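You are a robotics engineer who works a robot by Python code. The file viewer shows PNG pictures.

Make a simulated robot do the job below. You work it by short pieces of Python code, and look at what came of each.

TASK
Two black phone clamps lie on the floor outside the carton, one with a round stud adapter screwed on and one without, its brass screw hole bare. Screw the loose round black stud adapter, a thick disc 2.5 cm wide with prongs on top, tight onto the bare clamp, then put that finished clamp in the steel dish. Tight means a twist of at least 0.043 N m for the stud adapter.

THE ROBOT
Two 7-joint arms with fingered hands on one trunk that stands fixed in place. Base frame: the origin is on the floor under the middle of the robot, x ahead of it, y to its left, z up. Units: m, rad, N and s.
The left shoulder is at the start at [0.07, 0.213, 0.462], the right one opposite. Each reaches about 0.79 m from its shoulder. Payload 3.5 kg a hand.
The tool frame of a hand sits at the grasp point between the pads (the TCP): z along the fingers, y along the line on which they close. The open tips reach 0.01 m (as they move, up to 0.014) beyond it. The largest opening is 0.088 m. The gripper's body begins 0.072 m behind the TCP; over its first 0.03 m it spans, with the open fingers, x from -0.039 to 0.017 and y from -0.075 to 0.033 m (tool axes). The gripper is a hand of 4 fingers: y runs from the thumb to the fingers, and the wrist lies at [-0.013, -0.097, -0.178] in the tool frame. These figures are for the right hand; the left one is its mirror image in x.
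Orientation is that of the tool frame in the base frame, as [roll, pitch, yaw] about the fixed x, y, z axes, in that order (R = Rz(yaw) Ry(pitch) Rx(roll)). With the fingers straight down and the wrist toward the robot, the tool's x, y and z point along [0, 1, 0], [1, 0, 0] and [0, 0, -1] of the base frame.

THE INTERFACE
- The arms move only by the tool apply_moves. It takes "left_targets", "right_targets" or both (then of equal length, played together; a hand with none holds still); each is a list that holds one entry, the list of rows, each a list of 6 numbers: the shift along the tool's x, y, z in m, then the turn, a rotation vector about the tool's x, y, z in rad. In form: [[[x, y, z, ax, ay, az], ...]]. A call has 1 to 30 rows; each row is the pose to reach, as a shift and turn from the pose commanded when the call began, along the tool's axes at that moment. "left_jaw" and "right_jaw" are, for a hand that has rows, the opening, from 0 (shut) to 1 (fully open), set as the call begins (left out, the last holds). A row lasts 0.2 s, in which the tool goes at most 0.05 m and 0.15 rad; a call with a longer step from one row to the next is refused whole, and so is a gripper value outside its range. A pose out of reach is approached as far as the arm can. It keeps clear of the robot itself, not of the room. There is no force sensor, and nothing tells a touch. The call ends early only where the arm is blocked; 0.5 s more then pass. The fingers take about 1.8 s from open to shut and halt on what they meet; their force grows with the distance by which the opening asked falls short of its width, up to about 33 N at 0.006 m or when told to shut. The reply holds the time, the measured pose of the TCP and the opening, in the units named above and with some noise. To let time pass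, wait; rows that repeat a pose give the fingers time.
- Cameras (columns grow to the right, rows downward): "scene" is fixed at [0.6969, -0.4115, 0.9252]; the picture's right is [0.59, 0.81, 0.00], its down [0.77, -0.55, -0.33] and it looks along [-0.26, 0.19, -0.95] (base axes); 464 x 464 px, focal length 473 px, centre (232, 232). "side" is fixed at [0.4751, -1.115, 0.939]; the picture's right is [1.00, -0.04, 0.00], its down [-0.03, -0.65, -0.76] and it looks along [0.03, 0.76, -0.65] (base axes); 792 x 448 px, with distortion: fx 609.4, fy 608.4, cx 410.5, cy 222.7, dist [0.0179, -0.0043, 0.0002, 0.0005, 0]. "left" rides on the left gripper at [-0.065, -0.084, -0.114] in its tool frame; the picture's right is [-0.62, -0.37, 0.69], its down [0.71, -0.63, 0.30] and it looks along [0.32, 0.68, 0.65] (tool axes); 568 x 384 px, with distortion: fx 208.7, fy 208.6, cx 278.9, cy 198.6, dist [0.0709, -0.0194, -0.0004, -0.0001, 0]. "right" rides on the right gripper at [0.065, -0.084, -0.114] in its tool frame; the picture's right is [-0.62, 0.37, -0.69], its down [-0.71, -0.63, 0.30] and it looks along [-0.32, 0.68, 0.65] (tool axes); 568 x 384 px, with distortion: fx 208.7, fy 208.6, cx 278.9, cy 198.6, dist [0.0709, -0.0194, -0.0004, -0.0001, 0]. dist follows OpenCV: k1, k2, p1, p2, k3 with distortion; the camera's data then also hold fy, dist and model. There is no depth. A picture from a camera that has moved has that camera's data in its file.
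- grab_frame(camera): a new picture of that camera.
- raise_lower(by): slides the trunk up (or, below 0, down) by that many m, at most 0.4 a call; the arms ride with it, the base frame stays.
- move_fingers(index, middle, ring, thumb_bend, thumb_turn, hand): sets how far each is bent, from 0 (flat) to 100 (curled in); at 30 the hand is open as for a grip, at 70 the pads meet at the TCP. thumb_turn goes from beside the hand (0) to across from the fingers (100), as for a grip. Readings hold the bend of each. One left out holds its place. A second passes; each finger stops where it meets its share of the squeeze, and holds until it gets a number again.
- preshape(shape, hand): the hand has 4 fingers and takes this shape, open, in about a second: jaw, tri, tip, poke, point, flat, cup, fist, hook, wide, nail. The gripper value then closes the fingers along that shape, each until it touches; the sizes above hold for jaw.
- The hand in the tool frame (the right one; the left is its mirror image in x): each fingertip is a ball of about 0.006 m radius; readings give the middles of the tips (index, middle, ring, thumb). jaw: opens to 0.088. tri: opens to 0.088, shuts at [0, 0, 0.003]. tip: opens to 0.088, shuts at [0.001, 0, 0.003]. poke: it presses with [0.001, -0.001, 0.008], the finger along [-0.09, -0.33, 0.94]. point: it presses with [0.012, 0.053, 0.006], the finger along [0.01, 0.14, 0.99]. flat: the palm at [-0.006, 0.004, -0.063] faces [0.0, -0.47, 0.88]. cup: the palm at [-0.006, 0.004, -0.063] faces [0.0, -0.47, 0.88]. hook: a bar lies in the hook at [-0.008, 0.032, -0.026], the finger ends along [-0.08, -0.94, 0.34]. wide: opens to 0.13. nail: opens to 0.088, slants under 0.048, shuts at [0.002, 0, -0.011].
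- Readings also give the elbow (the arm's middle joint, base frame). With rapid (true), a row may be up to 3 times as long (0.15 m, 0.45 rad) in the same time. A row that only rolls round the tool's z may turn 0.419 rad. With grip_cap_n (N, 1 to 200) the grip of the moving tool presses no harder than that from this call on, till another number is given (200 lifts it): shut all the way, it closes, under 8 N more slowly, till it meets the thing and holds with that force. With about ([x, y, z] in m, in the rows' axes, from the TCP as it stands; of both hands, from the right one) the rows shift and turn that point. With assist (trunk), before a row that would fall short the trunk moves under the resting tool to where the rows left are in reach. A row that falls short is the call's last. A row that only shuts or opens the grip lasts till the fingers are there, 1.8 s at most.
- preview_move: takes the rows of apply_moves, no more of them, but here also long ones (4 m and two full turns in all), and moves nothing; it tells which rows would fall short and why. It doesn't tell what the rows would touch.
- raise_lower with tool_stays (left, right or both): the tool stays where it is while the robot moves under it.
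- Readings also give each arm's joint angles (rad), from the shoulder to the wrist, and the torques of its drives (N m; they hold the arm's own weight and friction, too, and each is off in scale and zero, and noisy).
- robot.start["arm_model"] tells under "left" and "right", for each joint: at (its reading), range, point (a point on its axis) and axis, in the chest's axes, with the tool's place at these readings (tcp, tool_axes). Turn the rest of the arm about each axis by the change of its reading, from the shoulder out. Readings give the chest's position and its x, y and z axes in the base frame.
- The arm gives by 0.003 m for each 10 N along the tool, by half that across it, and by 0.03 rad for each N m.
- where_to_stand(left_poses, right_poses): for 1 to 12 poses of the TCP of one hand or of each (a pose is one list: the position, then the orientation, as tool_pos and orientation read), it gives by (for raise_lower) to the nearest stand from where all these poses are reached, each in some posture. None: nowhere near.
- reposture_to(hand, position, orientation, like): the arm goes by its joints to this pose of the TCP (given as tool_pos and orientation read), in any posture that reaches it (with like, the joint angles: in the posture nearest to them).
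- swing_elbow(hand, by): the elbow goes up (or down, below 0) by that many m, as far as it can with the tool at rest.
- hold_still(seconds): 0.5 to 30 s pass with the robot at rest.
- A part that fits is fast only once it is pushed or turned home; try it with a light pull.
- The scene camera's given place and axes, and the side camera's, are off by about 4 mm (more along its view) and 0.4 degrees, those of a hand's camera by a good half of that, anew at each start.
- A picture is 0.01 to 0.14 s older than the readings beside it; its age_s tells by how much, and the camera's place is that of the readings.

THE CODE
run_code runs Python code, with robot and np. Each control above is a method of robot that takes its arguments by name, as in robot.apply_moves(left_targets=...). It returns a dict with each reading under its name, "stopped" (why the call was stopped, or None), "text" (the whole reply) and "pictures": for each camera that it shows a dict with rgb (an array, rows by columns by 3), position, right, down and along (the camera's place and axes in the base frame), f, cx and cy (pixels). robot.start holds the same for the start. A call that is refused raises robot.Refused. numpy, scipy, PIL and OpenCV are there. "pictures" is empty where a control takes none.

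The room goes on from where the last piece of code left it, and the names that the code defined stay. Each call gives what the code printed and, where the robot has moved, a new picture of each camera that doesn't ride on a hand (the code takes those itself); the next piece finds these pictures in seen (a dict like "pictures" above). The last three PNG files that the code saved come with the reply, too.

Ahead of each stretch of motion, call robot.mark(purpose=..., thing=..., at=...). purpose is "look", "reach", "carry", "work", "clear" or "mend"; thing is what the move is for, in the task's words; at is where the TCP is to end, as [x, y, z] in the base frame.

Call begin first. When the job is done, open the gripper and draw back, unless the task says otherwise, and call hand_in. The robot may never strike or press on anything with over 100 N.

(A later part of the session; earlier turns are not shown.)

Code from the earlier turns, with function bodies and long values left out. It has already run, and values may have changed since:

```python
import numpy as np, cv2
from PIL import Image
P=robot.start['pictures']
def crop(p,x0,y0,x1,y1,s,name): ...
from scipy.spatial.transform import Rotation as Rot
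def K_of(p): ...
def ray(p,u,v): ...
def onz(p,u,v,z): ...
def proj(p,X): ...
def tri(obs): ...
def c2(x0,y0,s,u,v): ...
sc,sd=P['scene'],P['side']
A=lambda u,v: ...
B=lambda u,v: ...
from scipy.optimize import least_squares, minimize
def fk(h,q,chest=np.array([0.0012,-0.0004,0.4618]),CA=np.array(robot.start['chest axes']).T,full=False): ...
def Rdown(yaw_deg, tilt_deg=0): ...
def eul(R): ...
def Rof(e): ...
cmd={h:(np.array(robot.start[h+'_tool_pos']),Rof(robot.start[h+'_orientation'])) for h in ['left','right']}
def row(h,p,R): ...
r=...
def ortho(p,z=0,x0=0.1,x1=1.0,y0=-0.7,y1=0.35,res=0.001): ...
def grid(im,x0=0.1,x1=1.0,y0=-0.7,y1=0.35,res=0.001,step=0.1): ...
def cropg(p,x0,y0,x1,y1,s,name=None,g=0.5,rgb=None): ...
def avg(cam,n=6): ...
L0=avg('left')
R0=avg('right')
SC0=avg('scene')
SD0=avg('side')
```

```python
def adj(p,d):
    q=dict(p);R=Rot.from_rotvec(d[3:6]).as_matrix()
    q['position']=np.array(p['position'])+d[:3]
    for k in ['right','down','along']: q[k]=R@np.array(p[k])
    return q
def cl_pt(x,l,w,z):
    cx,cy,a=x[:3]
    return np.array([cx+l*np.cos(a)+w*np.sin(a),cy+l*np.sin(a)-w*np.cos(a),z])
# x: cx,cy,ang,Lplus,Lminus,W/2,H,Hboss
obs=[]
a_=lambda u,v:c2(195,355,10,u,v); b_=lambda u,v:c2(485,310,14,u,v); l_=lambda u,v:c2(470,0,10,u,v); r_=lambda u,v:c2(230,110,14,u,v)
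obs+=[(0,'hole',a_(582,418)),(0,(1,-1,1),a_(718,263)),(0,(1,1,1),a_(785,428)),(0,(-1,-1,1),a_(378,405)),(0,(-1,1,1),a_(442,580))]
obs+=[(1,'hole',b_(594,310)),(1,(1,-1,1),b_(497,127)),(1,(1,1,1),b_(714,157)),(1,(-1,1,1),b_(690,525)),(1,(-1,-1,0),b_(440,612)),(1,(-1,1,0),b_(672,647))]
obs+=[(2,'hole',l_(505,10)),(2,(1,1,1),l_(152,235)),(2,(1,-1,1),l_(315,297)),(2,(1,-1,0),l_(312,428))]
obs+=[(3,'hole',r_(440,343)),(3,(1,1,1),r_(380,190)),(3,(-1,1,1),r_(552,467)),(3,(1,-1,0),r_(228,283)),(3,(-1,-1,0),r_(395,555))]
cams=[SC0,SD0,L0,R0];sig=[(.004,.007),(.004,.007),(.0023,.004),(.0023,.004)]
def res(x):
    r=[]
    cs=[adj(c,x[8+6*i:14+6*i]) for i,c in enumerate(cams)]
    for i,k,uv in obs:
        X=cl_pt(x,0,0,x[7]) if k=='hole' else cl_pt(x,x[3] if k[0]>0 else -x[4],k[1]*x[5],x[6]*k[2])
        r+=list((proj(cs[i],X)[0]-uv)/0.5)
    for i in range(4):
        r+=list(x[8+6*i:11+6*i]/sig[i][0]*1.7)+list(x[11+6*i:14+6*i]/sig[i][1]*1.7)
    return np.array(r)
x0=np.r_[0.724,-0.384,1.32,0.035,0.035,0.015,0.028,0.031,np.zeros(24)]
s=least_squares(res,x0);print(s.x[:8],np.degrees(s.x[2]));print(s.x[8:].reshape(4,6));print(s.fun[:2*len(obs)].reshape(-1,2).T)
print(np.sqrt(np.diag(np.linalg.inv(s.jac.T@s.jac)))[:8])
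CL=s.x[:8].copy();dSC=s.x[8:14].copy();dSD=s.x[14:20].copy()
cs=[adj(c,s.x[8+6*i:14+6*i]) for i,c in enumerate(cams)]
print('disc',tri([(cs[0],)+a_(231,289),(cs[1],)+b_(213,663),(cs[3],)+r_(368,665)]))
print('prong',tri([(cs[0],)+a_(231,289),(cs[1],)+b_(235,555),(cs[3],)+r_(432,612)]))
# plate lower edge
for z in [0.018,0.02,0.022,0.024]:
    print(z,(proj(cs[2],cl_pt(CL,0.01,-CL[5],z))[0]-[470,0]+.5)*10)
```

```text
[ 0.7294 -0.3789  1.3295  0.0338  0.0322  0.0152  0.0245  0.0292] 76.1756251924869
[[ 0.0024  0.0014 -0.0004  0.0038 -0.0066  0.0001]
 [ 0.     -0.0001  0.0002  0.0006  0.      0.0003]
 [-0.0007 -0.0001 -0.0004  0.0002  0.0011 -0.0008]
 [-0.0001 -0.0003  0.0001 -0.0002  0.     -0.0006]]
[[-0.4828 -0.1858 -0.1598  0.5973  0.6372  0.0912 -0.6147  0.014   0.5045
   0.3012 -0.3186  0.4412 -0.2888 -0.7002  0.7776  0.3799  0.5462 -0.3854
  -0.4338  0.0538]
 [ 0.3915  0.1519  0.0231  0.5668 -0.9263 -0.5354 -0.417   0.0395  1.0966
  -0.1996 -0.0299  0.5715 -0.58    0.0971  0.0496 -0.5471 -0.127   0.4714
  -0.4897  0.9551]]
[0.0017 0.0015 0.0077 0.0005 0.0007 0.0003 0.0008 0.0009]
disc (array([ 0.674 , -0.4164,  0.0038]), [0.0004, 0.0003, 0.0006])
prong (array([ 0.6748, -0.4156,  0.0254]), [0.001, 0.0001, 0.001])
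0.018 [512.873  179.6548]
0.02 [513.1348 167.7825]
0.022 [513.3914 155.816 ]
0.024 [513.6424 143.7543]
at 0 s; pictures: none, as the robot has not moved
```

```python
def Rshake(psi,phi=90):
    # left hand, index up; tool z heading psi, phi from straight down
    ps,ph=np.radians([psi,phi])
    z=np.array([np.cos(ps)*np.sin(ph),np.sin(ps)*np.sin(ph),-np.cos(ph)])
    y=np.array([-np.sin(ps),np.cos(ps),0]);x=np.cross(y,z)
    return np.stack([x,y,z],1)
def short(t): return t.split('\n')[0][:330]
for W in [(0.42,-0.03,0.135),(0.46,-0.06,0.135),(0.40,-0.08,0.135),(0.46,0.0,0.135)]:
    W=np.array(W);print('W',W)
    for sgn in [1,-1]:
        yaws=[sgn*15*i for i in range(0,16)]
        r=robot.preview_move(right_targets=[[row('right',W+[0,0,0.025],Rdown(y)) for y in yaws]])
        print('  ',sgn,short(r['text']))
    for psi in [-45,-60,-75,-90]:
        r=robot.preview_move(left_targets=[[row('left',W,Rshake(psi))]])
        print('   L',psi,short(r['text']))
```

```text
W [ 0.42  -0.03   0.135]
   1 right hand would fall short: row 1, 2, 3, 4, 5, 6, 12, 13, 14, 15, 16 (row 1: joint 4 at its end (1 is at the shoulder); short by 0.404 m and 0.0 rad; no clear posture reaches the last pose from here; with assist the robot looks for a place from which the rows are in reach)
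   -1 right hand would fall short: row 1, 2, 3, 4, 5, 6, 7, 8, 9, 10, 11, 12, 13, 14, 15 (row 1: joint 4 at its end (1 is at the shoulder); short by 0.404 m and 0.0 rad; another posture of the arm reaches the last pose; with assist the robot looks for a place from which the rows are in reach)
   L -45 left hand would fall short: row 1 (row 1: the arm would meet the robot's body; short by 0.07 m and 0.628 rad; no clear posture reaches the last pose from here; with assist the robot looks for a place from which the rows are in reach)
   L -60 left hand would fall short: row 1 (row 1: joint 2, 5 at its end (1 is at the shoulder); short by 0.057 m and 0.506 rad; no clear posture reaches the last pose from here; it does with the tool turned by [0.0, 0.0, -0.524] rad about the base axes; with assist the robot looks for a place from which the rows are in reach)
   L -75 left hand would fall short: row 1 (row 1: the arm would meet the robot's body; short by 0.018 m and 0.14 rad; no clear posture reaches the last pose from here; it does with the tool turned by [0.0, 0.0, -0.262] rad about the base axes; with assist the robot looks for a place from which the rows are in reach)
   L -90 every row is in reach
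W [ 0.46  -0.06   0.135]
   1 right hand would fall short: row 1, 2, 3, 13, 14, 15, 16 (row 1: joint 4 at its end (1 is at the shoulder); short by 0.386 m and 0.0 rad; the last pose is in reach with the trunk moved by 0.15 m; with assist the robot looks for a place from which the rows are in reach)
   -1 right hand would fall short: row 1, 2, 3, 4, 5, 6, 7, 8, 9, 10, 11, 12, 13, 14 (row 1: joint 4 at its end (1 is at the shoulder); short by 0.386 m and 0.0 rad; another posture of the arm reaches the last pose; with assist the robot looks for a place from which the rows are in reach)
   L -45 left hand would fall short: row 1 (row 1: the arm would meet the robot's body; short by 0.044 m and 0.436 rad; no clear posture reaches the last pose from here; it does with the tool turned by [0.262, 0.262, -0.367] rad about the base axes; with assist the robot looks for a place from which the rows are in reach)
   L -60 left hand would fall short: row 1 (row 1: joint 2, 5 at its end (1 is at the shoulder); short by 0.031 m and 0.314 rad; no clear posture reaches the last pose from here; it does with the tool turned by [0.157, 0.087, -0.192] rad about the base axes; with assist the robot looks for a place from which the rows are in reach)
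   L -75 every row is in reach
   L -90 every row is in reach
W [ 0.4   -0.08   0.135]
   1 right hand would fall short: row 1, 2, 3, 4, 5, 13, 14, 15, 16 (row 1: joint 4 at its end (1 is at the shoulder); short by 0.353 m and 0.0 rad; the last pose is in reach with the trunk moved by 0.1 m; with assist the robot looks for a place from which the rows are in reach)
   -1 right hand would fall short: row 1, 2, 3, 4, 5, 6, 7, 8, 9, 10, 11, 12, 13, 14 (row 1: joint 4 at its end (1 is at the shoulder); short by 0.353 m and 0.0 rad; another posture of the arm reaches the last pose; with assist the robot looks for a place from which the rows are in reach)
   L -45 left hand would fall short: row 1 (row 1: the arm would meet the robot's body; short by 0.088 m and 0.716 rad; no clear posture reaches the last pose from here; with assist the robot looks for a place from which the rows are in reach)
   L -60 left hand would fall short: row 1 (row 1: the arm would meet the robot's body; short by 0.074 m and 0.576 rad; no clear posture reaches the last pose from here; it does with the tool turned by [0.0, 0.0, -0.524] rad about the base axes; with assist the robot looks for a place from which the rows are in reach)
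   L -75 left hand would fall short: row 1 (row 1: the arm would meet the robot's body; short by 0.043 m and 0.332 rad; no clear posture reaches the last pose from here; it does with the tool turned by [0.0, 0.0, -0.262] rad about the base axes; with assist the robot looks for a place from which the rows are in reach)
   L -90 every row is in reach
W [0.46  0.    0.135]
   1 right hand would fall short: row 1, 2, 3, 4, 5, 10, 11, 12, 13, 14, 15, 16 (row 1: joint 4 at its end (1 is at the shoulder); short by 0.44 m and 0.0 rad; no clear posture reaches the last pose from here; with assist the robot looks for a place from which the rows are in reach)
   -1 right hand would fall short: row 1, 2, 3, 4, 5, 6, 7, 8, 9, 10, 11, 12, 13, 14, 15, 16 (row 1: joint 4 at its end (1 is at the shoulder); short by 0.44 m and 0.0 rad; the last pose is in reach with the trunk moved by 0.1 m; with assist the robot looks for a place from which the rows are in reach)
   L -45 left hand would fall short: row 1 (row 1: the arm would meet the robot's body; short by 0.034 m and 0.349 rad; no clear posture reaches the last pose from here; it does with the tool turned by [0.0, 0.0, -0.524] rad about the base axes; with assist the robot looks for a place from which the rows are in reach)
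   L -60 left hand would fall short: row 1 (row 1: the arm would meet the robot's body; short by 0.022 m and 0.227 rad; the last pose is in reach with the trunk moved by 0.1 m; with assist the robot looks for a place from which the rows are in reach)
   L -75 every row is in reach
   L -90 every row is in reach
at 0 s; pictures: scene, side
```

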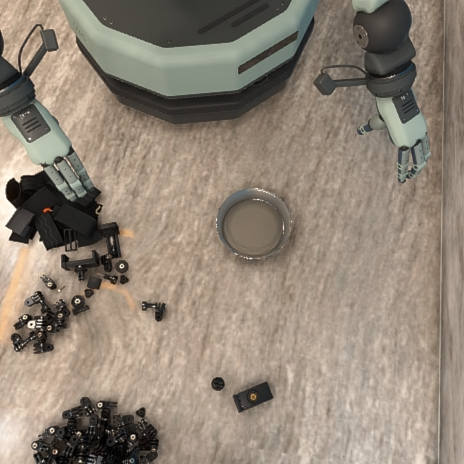

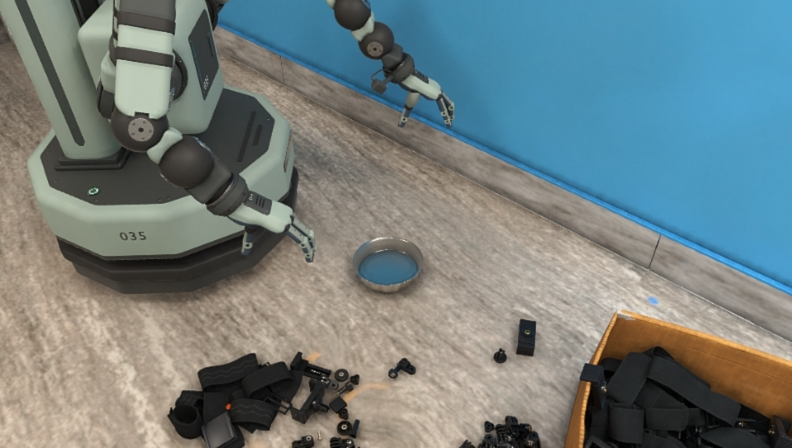

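```python
import re
def rng_test(W,psi,phi=90,dz=0.02):
    W=np.array(W);out=[]
    for sgn in [1,-1]:
        yaws=[15+sgn*15*i for i in range(0,16)]
        rr=[row('right',[0.55,-0.38,0.15],Rdown(0)),row('right',[0.55,-0.25,0.2],Rdown(0))]+[row('right',W+[0,0,dz],Rdown(y)) for y in yaws]
        ll=[row('left',W+[0.02,0.05,0.03],Rshake(psi,phi))]+[row('left',W,Rshake(psi,phi))]*(len(rr)-1)
        r=robot.preview_move(right_targets=[rr],left_targets=[ll])
        t=r['text']
        m=re.search(r'right hand would fall short: row (\d+)[^(]*\((.*?);',t)
        if m:
            k=int(m.group(1));out.append((yaws[k-3] if k>=3 else 'wp',m.group(2)))
        else: out.append('all')
        m=re.search(r'left hand would fall short: row (\d+)[^(]*\((.*?);',t)
        if m: out.append('L:'+m.group(2))
    return out
for W in [(0.46,-0.06,0.135),(0.48,-0.10,0.135),(0.50,-0.06,0.135),(0.46,-0.14,0.135),(0.50,-0.14,0.135),(0.46,-0.06,0.10),(0.48,-0.1,0.10)]:
    for psi in [-75,-90]:
        print(W,psi,rng_test(W,psi))
```

```text
(0.46, -0.06, 0.135) -75 [(180, "row 14: the arm would meet the robot's body"), (-105, "row 11: the arm would meet the robot's body")]
(0.46, -0.06, 0.135) -90 [(180, "row 14: the arm would meet the robot's body"), (-105, "row 11: the arm would meet the robot's body")]
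(0.48, -0.1, 0.135) -75 [(180, 'row 14: joint 2, 5 at its end (1 is at the shoulder)'), (-120, 'row 12: joint 2, 5 at its end (1 is at the shoulder)')]
(0.48, -0.1, 0.135) -90 [(180, 'row 14: joint 2, 5 at its end (1 is at the shoulder)'), (-120, 'row 12: joint 2, 5 at its end (1 is at the shoulder)')]
(0.5, -0.06, 0.135) -75 [(180, 'row 14: joint 2, 5 at its end (1 is at the shoulder)'), (-90, 'row 10: joint 2, 5 at its end (1 is at the shoulder)')]
(0.5, -0.06, 0.135) -90 [(180, 'row 14: joint 2, 5 at its end (1 is at the shoulder)'), (-90, 'row 10: joint 2, 5 at its end (1 is at the shoulder)')]
(0.46, -0.14, 0.135) -75 ['all', 'all']
(0.46, -0.14, 0.135) -90 ['all', 'all']
(0.5, -0.14, 0.135) -75 [(180, 'row 14: joint 2 at its end (1 is at the shoulder)'), (-135, 'row 13: joint 2 at its end (1 is at the shoulder)')]
(0.5, -0.14, 0.135) -90 [(180, 'row 14: joint 2 at its end (1 is at the shoulder)'), (-135, 'row 13: joint 2 at its end (1 is at the shoulder)')]
(0.46, -0.06, 0.1) -75 [(180, 'row 14: joint 2, 5 at its end (1 is at the shoulder)'), (-105, 'row 11: joint 2, 5 at its end (1 is at the shoulder)')]
(0.46, -0.06, 0.1) -90 [(180, 'row 14: joint 2, 5 at its end (1 is at the shoulder)'), (-105, 'row 11: joint 2, 5 at its end (1 is at the shoulder)')]
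(0.48, -0.1, 0.1) -75 [(180, 'row 14: joint 2, 5 at its end (1 is at the shoulder)'), (-120, 'row 12: joint 2, 5 at its end (1 is at the shoulder)')]
(0.48, -0.1, 0.1) -90 [(180, 'row 14: joint 2, 5 at its end (1 is at the shoulder)'), (-120, 'row 12: joint 2, 5 at its end (1 is at the shoulder)')]
at 0 s; pictures: scene, side
```

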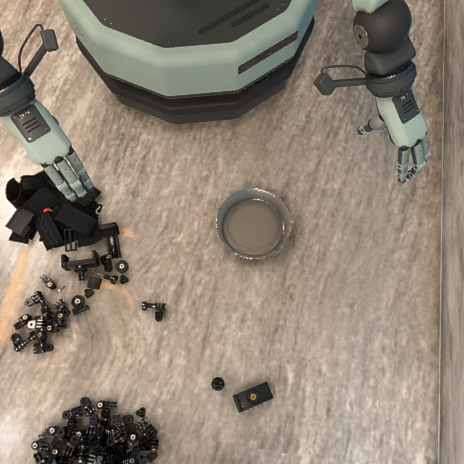

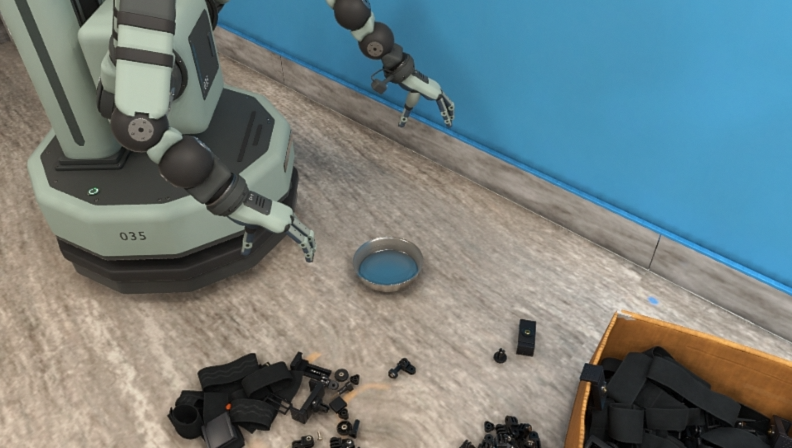

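```python
from scipy.spatial.transform import Slerp
LOG=[]
def meas(r,h): return np.array(r[h+'_tool_pos']),Rof(r[h+'_orientation'])
def status(r,hs=('left','right')):
    global last
    last=r;LOG.append(r)
    print('t',r.get('clock'),'stopped',r['stopped'])
    for h in hs:
        p,R=meas(r,h);p0,R0=cmd[h]
        print(' ',h,'pos',p,'err mm',np.round((p-p0)*1000,1),'rot err',Rot.from_matrix(R@R0.T).as_rotvec(),'open',r[h+'_opening'],'bend',r[h+'_bend'])
        print('    q',r[h+'_joint angles'],'tau',r[h+'_joint torques'],'\n    tips',r[h+'_fingertips'])
def path(h,wps,n=None,v=0.04,w=0.13,ease=True,smooth=True):
    ps=[cmd[h][0]]+[np.array(p,float) for p,R in wps];Rs=[cmd[h][1]]+[R for p,R in wps]
    d=[max(np.linalg.norm(ps[i+1]-ps[i])/v,Rot.from_matrix(Rs[i].T@Rs[i+1]).magnitude()/w,1e-6) for i in range(len(wps))]
    s=np.r_[0,np.cumsum(d)]
    if n is None: n=int(np.ceil(s[-1]+(2 if ease else 0)))
    t=np.arange(1,n+1)/n
    if ease and n>2:
        a=min(0.5,2/n);vm=1/(1-a)
        t=np.where(t<a,vm*t*t/(2*a),np.where(t>1-a,1-vm*(1-t)**2/(2*a),vm*(t-a/2)))
    t=np.clip(t*s[-1],0,s[-1])
    sl=Slerp(s,Rot.from_matrix(np.array(Rs)))
    if smooth and len(wps)>1:
        from scipy.interpolate import PchipInterpolator
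        Pp=PchipInterpolator(s,np.array(ps))(t)
    else: Pp=np.stack([np.interp(t,s,np.array(ps)[:,k]) for k in range(3)],1)
    return [(Pp[i],sl(t[i]).as_matrix()) for i in range(n)]
def rowsof(h,poses): return [[row(h,p,R) for p,R in poses]]
def prev(left=None,right=None):
    kw={}
    if left: kw['left_targets']=rowsof('left',left)
    if right: kw['right_targets']=rowsof('right',right)
    return robot.preview_move(**kw)['text']
def go(left=None,right=None,quiet=False,**kw):
    global last
    if left and right:
        n=max(len(left),len(right));left=left+[left[-1]]*(n-len(left));right=right+[right[-1]]*(n-len(right))
    if left: kw['left_targets']=rowsof('left',left)
    if right: kw['right_targets']=rowsof('right',right)
    r=robot.apply_moves(**kw)
    if left: cmd['left']=left[-1]
    if right: cmd['right']=right[-1]
    if quiet and not r['stopped']: last=r;LOG.append(r)
    else: status(r,[h for h,x in (('left',left),('right',right)) if x])
    if r['stopped']: print(r['text'])
    return r
cmd={'left':(np.array(robot.start['left_tool_pos']),Rdown(0)),'right':(np.array(robot.start['right_tool_pos']),Rdown(0))}
yawC=np.degrees(CL[2])-90
eL=np.array([np.cos(CL[2]),np.sin(CL[2]),0]);eW=np.array([np.sin(CL[2]),-np.cos(CL[2]),0]);C0=np.array([CL[0],CL[1],0])
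hov=C0-0.052*eW+0.004*eL+[0,0,0.06]
robot.mark(purpose='reach',thing='bare phone clamp',at=[float(x) for x in hov])
r=robot.raise_lower(by=-0.025)
dz=r['chest position'][2]-robot.start['chest position'][2];print(dz,r['chest position'],r['trunk travel left (down, up)'])
for h in cmd: cmd[h]=(cmd[h][0]+[0,0,-0.025],cmd[h][1])
status(r)
r=robot.preshape(shape='wide',hand='right');status(r,['right'])
pp=path('right',[(np.array([0.52,-0.41,0.17]),Rdown(-7,2)),(hov,Rdown(yawC,4))])
print(len(pp),prev(right=pp))
```

```text
-0.02310000000000001 [0.0021, 0.0002, 0.4387] [0.0, 0.84]
t 1.0 stopped None
  left pos [ 0.5524 -0.0094  0.2445] err mm [-0.7  0.5  0.6] rot err [0.001  0.0006 0.0002] open 0.0875 bend [30.0, 30.0, 30.0, 30.0, 97.0]
    q [2.206, -0.073, 0.84, 1.6, 0.841, 0.031, 0.094] tau [13.59, 3.64, 2.8, -4.26, 0.01, 0.73, 0.02] 
    tips [[-0.0055, 0.0491, 0.0017], [0.0095, 0.0498, 0.0024], [0.023, 0.0491, 0.0007], [0.0002, -0.0502, 0.0013]]
  right pos [ 0.2976 -0.4111  0.2675] err mm [ 1.4  0.7 -0.1] rot err [ 0.001   0.0016 -0.0008] open 0.0876 bend [30.0, 30.0, 30.0, 30.0, 97.0]
    q [2.733, 0.234, -1.29, 2.47, -0.934, -0.024, -1.068] tau [7.12, -3.74, -1.08, -2.91, -0.93, 0.19, 0.01] 
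    tips [[0.0051, 0.0489, 0.0012], [-0.0086, 0.0498, 0.003], [-0.0233, 0.0506, 0.0007], [-0.0001, -0.0499, 0.001]]
t 1.9 stopped None
  right pos [ 0.2976 -0.411   0.2673] err mm [ 1.4  0.8 -0.3] rot err [ 0.001   0.0016 -0.0008] open 0.1284 bend [13.0, 17.0, 14.0, 0.0, 100.0]
    q [2.733, 0.236, -1.29, 2.47, -0.934, -0.024, -1.068] tau [8.04, -4.09, -1.19, -2.84, -0.98, 0.14, 0.04] 
    tips [[0.0053, 0.0706, -0.0116], [-0.0092, 0.0691, -0.0103], [-0.0226, 0.0685, -0.0127], [0.0002, -0.071, -0.0116]]
14 every row is in reach
right fingertips at the last pose, as now bent (base frame): [[0.749, -0.374, 0.078], [0.744, -0.387, 0.076], [0.741, -0.401, 0.079], [0.611, -0.345, 0.068]]
at 2 s; pictures: scene, side
```

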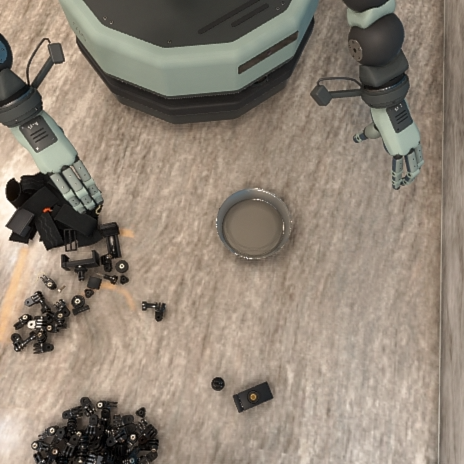

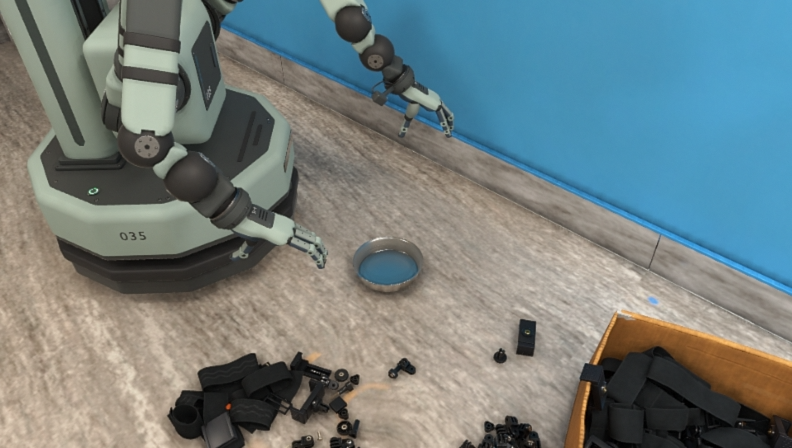

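```python
def rake_pose(across,z,tilt,tip=(0.069,-0.011),al=0.004):
    R=Rdown(yawC,tilt)
    return C0+across*eW+al*eL+[0,0,z]-R@np.array([0,tip[0],tip[1]]),R
for tilt in [2,3,4,5]:
    for ac in [0.025,0.028,0.031,0.034]:
        print(tilt,ac,short(prev(right=pp+[rake_pose(ac,0.02,tilt)]))[:120])
```

```text
2 0.025 every row is in reach
2 0.028 right hand would fall short: row 15 (row 15: the arm is stretched; short by 0.004 m and 0.0 rad; no clear posture reache
2 0.031 right hand would fall short: row 15 (row 15: the arm is stretched; short by 0.008 m and 0.0 rad; no clear posture reache
2 0.034 right hand would fall short: row 15 (row 15: the arm is stretched; short by 0.01 m and 0.0 rad; no clear posture reaches
3 0.025 every row is in reach
3 0.028 every row is in reach
3 0.031 right hand would fall short: row 15 (row 15: the arm is stretched; short by 0.006 m and 0.0 rad; no clear posture reache
3 0.034 right hand would fall short: row 15 (row 15: the arm is stretched; short by 0.009 m and 0.0 rad; no clear posture reache
4 0.025 every row is in reach
4 0.028 every row is in reach
4 0.031 right hand would fall short: row 15 (row 15: the arm is stretched; short by 0.005 m and 0.0 rad; no clear posture reache
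4 0.034 right hand would fall short: row 15 (row 15: the arm is stretched; short by 0.008 m and 0.0 rad; no clear posture reache
5 0.025 every row is in reach
5 0.028 every row is in reach
5 0.031 every row is in reach
5 0.034 right hand would fall short: row 15 (row 15: the arm is stretched; short by 0.007 m and 0.0 rad; no clear posture reache
at 2 s; pictures: scene, side
```

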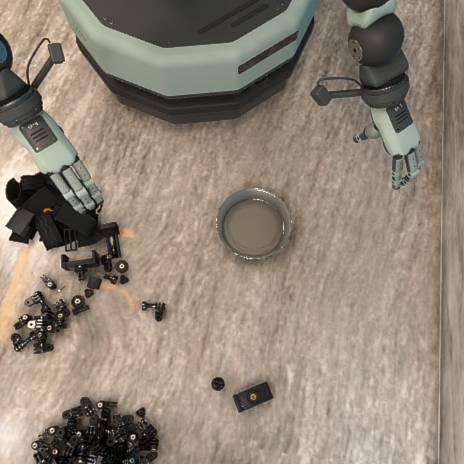

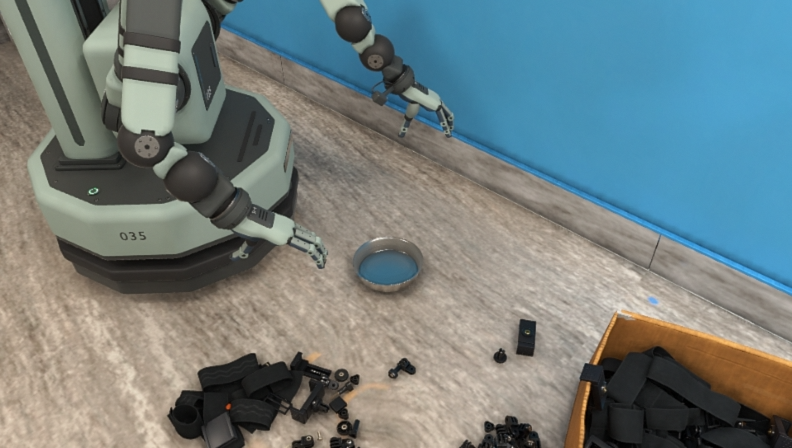

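```python
p,R=rake_pose(0.025,0.052,5)
robot.mark(purpose='reach',thing='bare phone clamp',at=[float(x) for x in p])
pp=path('right',[(np.array([0.52,-0.405,0.16]),Rdown(-7,2.5)),(p,R)])
r=go(right=pp)
R1=avg('right',4)
def draw_clamp(im,p,T,x0,y0,s,col=(255,0,0)):
    # T: function (l,w,z)->base
    def px(X):
        uv=proj(p,X);return np.round(((uv-[x0,y0]+.5)*s-.5)*16).astype(np.int32)
    Lp,Lm,Wd,H,Hb=CL[3:8]
    for z in (H,0):
        cv2.polylines(im,[px(np.array([T(l,w,z) for l,w in [(Lp,Wd),(Lp,-Wd),(-Lm,-Wd),(-Lm,Wd)]]))],True,col,1,cv2.LINE_AA,4)
    t=np.linspace(0,2*np.pi,40)
    cv2.polylines(im,[px(np.array([T(0.0032*np.cos(a),0.0032*np.sin(a),Hb) for a in t]))],True,(0,255,0),1,cv2.LINE_AA,4)
def draw_tips(im,p,r,h,x0,y0,s):
    pp_,R=meas(r,h)
    for t in r[h+'_fingertips']:
        X=pp_+R@np.array(t);uv=proj(p,X)[0];d=np.linalg.norm(X-p['position'])
        c=((uv-[x0,y0]+.5)*s-.5)
        cv2.circle(im,(int(c[0]*16),int(c[1]*16)),int(0.006/d*p['f']*s*16),(255,255,0),1,cv2.LINE_AA,4)
Image.fromarray(R1['rgb']).resize((1136,768),Image.BICUBIC).save('a.png')
uv=proj(R1,C0+[0,0,0.02])[0];x0,y0=int(uv[0]-60),int(uv[1]-50)
im=cropg(R1,x0,y0,x0+130,y0+130,8,g=0.55);print(x0,y0)
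draw_clamp(im,R1,lambda l,w,z:cl_pt(CL,l,w,z),x0,y0,8);draw_tips(im,R1,r,'right',x0,y0,8)
Image.fromarray(im).save('b.png')
```

```text
t 6.1 stopped None
  right pos [ 0.6893 -0.3621  0.0342] err mm [ 0.4  2.7 -0.8] rot err [ 0.0021  0.0002 -0.0055] open 0.1292 bend [13.0, 15.0, 12.0, 0.0, 100.0]
    q [1.48, 0.168, -0.309, 0.675, -0.169, -0.056, 0.309] tau [24.36, 0.08, -1.26, -5.5, 0.3, 0.3, 0.03] 
    tips [[0.0054, 0.0699, -0.0113], [-0.0094, 0.0711, -0.0101], [-0.0226, 0.0702, -0.0141], [0.0001, -0.0702, -0.0127]]
217 163
at 6 s; pictures: scene, side, a.png, b.png
```

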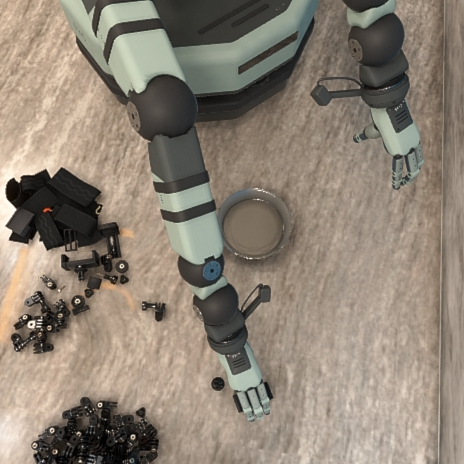

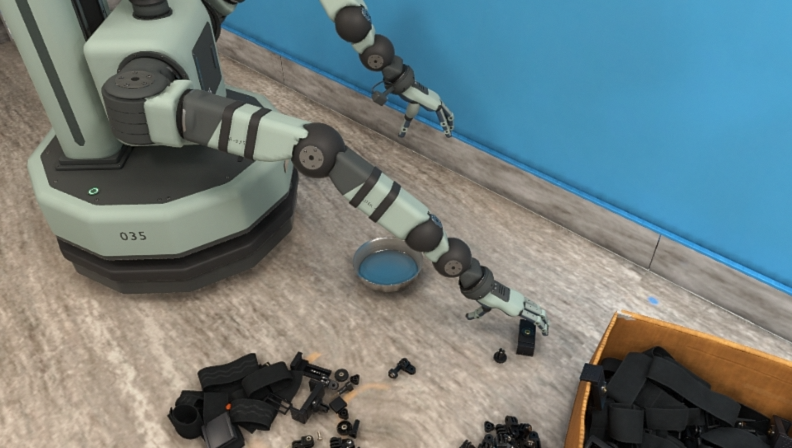

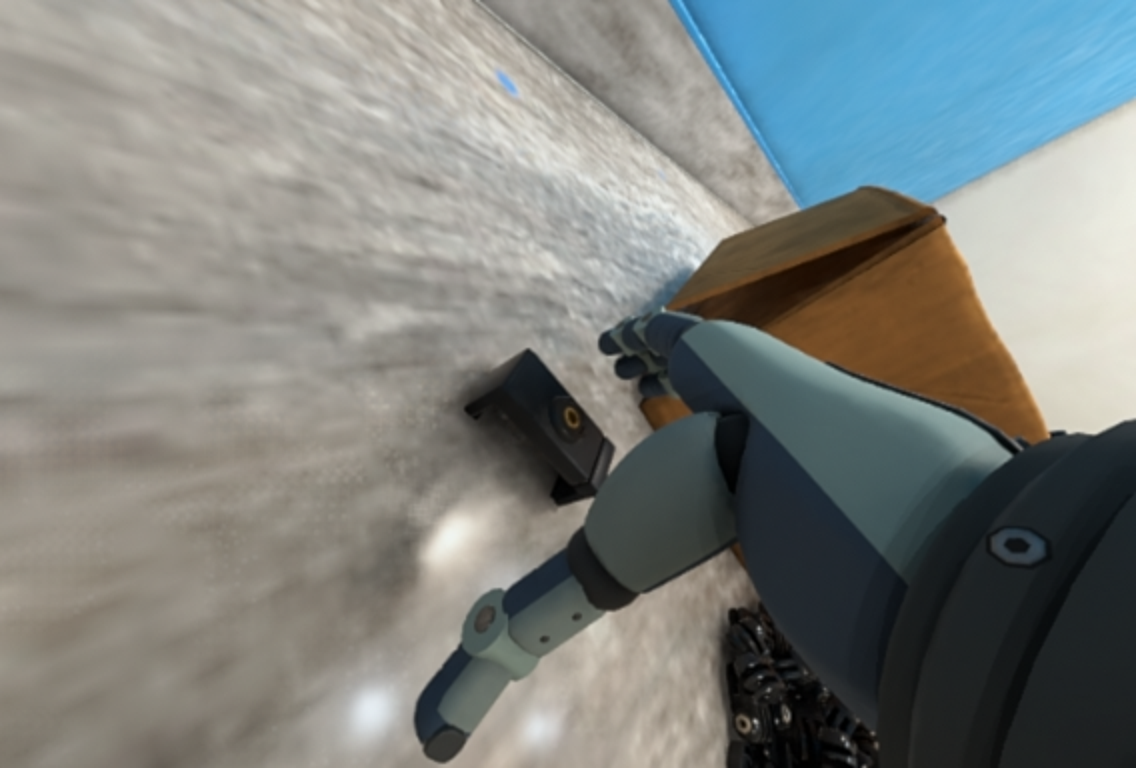

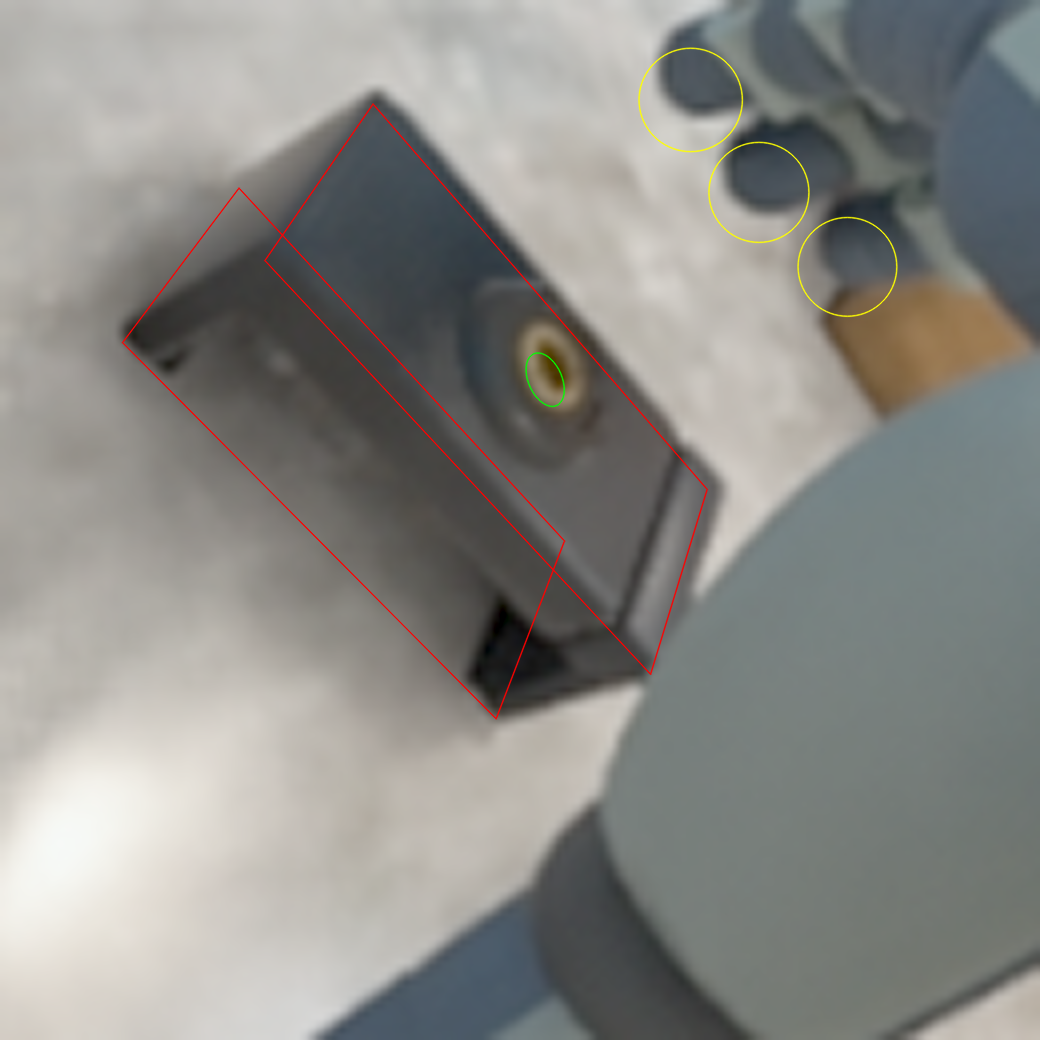

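```python
def tipz(y): return -0.045+np.sqrt(0.0532**2-(y-0.027)**2)
S0=rake_pose(0.027,0.019,5,al=0.001)
S1=rake_pose(0.013,0.020,1,al=0.003)
S2=rake_pose(0.000,0.019,0.5,tip=(0.0495,0.002),al=0.007)
S3=rake_pose(-0.0165,0.020,0,tip=(0.0275,0.008),al=0.011)
print([s[0] for s in (S0,S1,S2,S3)])
print(short(prev(right=[S0,S1,S2,S3])))
robot.mark(purpose='reach',thing='bare phone clamp',at=[float(x) for x in S3[0]])
r=go(right=path('right',[S0],n=4))
R2=avg('right',3)
uv=proj(R2,C0+[0,0,0.02])[0];x0,y0=int(uv[0]-70),int(uv[1]-60)
im=cropg(R2,x0,y0,x0+130,y0+130,8,g=0.55);print(x0,y0)
draw_clamp(im,R2,lambda l,w,z:cl_pt(CL,l,w,z),x0,y0,8);draw_tips(im,R2,r,'right',x0,y0,8)
Image.fromarray(im).save('b.png')
cropg(avg('side',3),450,280,580,380,8,'a.png',0.6);
```

```text
[array([ 0.6901, -0.3682,  0.002 ]), array([ 0.676 , -0.3627,  0.0078]), array([ 0.683 , -0.3603,  0.0206]), array([ 0.6893, -0.3577,  0.028 ])]
every row is in reach
t 7.3 stopped None
  right pos [ 0.691  -0.3686  0.003 ] err mm [ 0.9 -0.4  1. ] rot err [ 0.0023  0.0011 -0.0055] open 0.1292 bend [13.0, 15.0, 12.0, 0.0, 100.0]
    q [1.274, 0.218, -0.262, 0.353, -0.159, -0.171, 0.325] tau [24.95, 0.45, -0.74, -5.64, 0.35, 0.41, 0.05] 
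    tips [[0.0054, 0.0699, -0.0113], [-0.0094, 0.0711, -0.0101], [-0.0226, 0.0702, -0.0141], [0.0001, -0.0702, -0.0127]]
230 136
at 7 s; pictures: scene, side, b.png, a.png
```

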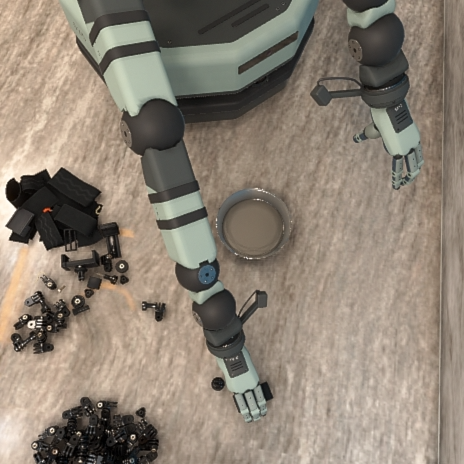

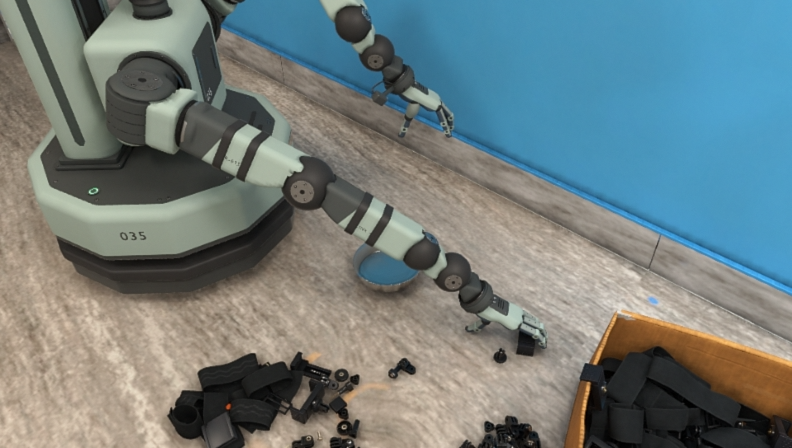

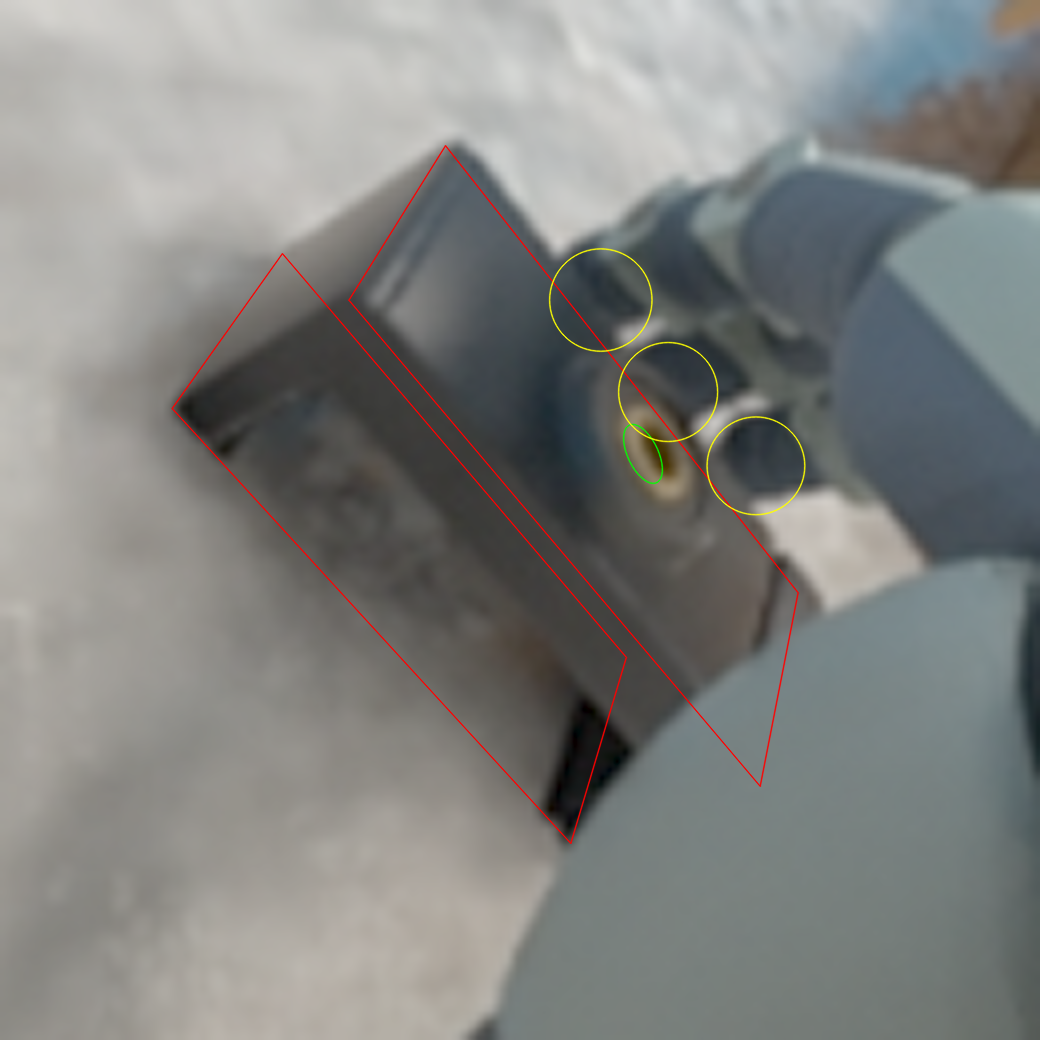

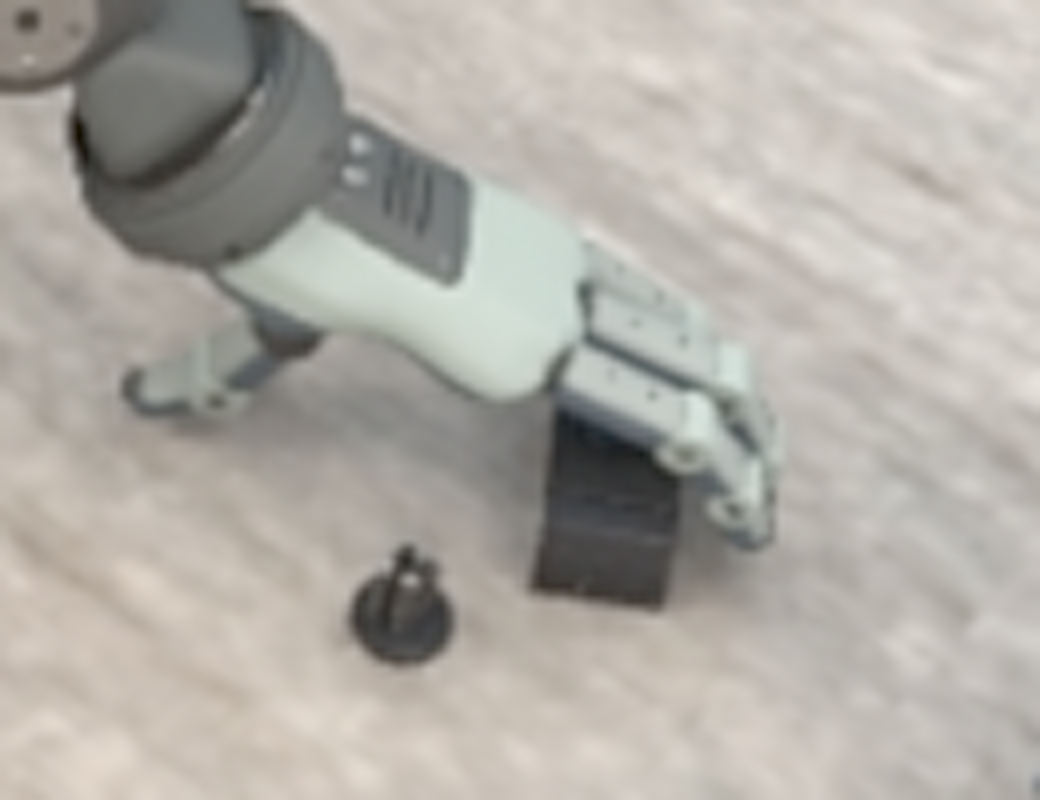

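```python
S1=rake_pose(0.012,0.0175,1,al=0.003)
S2=rake_pose(0.000,0.018,0.5,tip=(0.0495,0.002),al=0.007)
S3=rake_pose(-0.0165,0.0195,0,tip=(0.0275,0.008),al=0.011)
r=go(right=path('right',[S1],n=3,ease=False))
r=go(right=path('right',[S2],n=3,ease=False),right_jaw=0.68,grip_cap_n=12)
def rview(p,r,h,X,name,half=65,s=8,g=0.55,T=None):
    uv=proj(p,X)[0];H_,W_=p['rgb'].shape[:2]
    x0=int(np.clip(uv[0]-half,0,W_-2*half));y0=int(np.clip(uv[1]-half,0,H_-2*half))
    im=cropg(p,x0,y0,x0+2*half,y0+2*half,s,g=g);print(name,'x0,y0,s',x0,y0,s)
    if T: draw_clamp(im,p,T,x0,y0,s)
    if r: draw_tips(im,p,r,h,x0,y0,s)
    Image.fromarray(im).save(name);return x0,y0,s
R3=avg('right',3)
rview(R3,r,'right',C0-0.02*eW+[0,0,0.02],'b.png',T=lambda l,w,z:cl_pt(CL,l+0.003,w-0.02,z))
cropg(avg('side',3),450,280,580,380,8,'a.png',0.6);
```

```text
t 8.5 stopped None
  right pos [ 0.6756 -0.3617  0.0056] err mm [0.6 0.7 0.3] rot err [ 0.0012  0.0006 -0.0015] open 0.1292 bend [13.0, 15.0, 12.0, 0.0, 100.0]
    q [1.389, 0.188, -0.291, 0.559, -0.187, -0.147, 0.314] tau [25.24, 0.08, -1.0, -5.31, 0.36, 0.32, 0.01] 
    tips [[0.0048, 0.0709, -0.012], [-0.0094, 0.0711, -0.0101], [-0.0226, 0.0702, -0.0141], [0.0001, -0.0702, -0.0127]]
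t 9.5 stopped None
  right pos [ 0.6846 -0.3606  0.0199] err mm [ 1.6 -0.3  0.3] rot err [ 0.0066  0.0016 -0.0015] open 0.0999 bend [28.0, 29.0, 28.0, 10.0, 100.0]
    q [1.396, 0.195, -0.286, 0.51, -0.197, -0.211, 0.316] tau [25.11, 0.76, -0.96, -5.83, 0.15, 0.21, 0.0] 
    tips [[0.0044, 0.0512, 0.0016], [-0.0099, 0.0526, 0.0019], [-0.0223, 0.0528, -0.0011], [-0.0001, -0.0554, -0.0008]]
b.png x0,y0,s 220 151 8
at 10 s; pictures: scene, side, b.png, a.png
```

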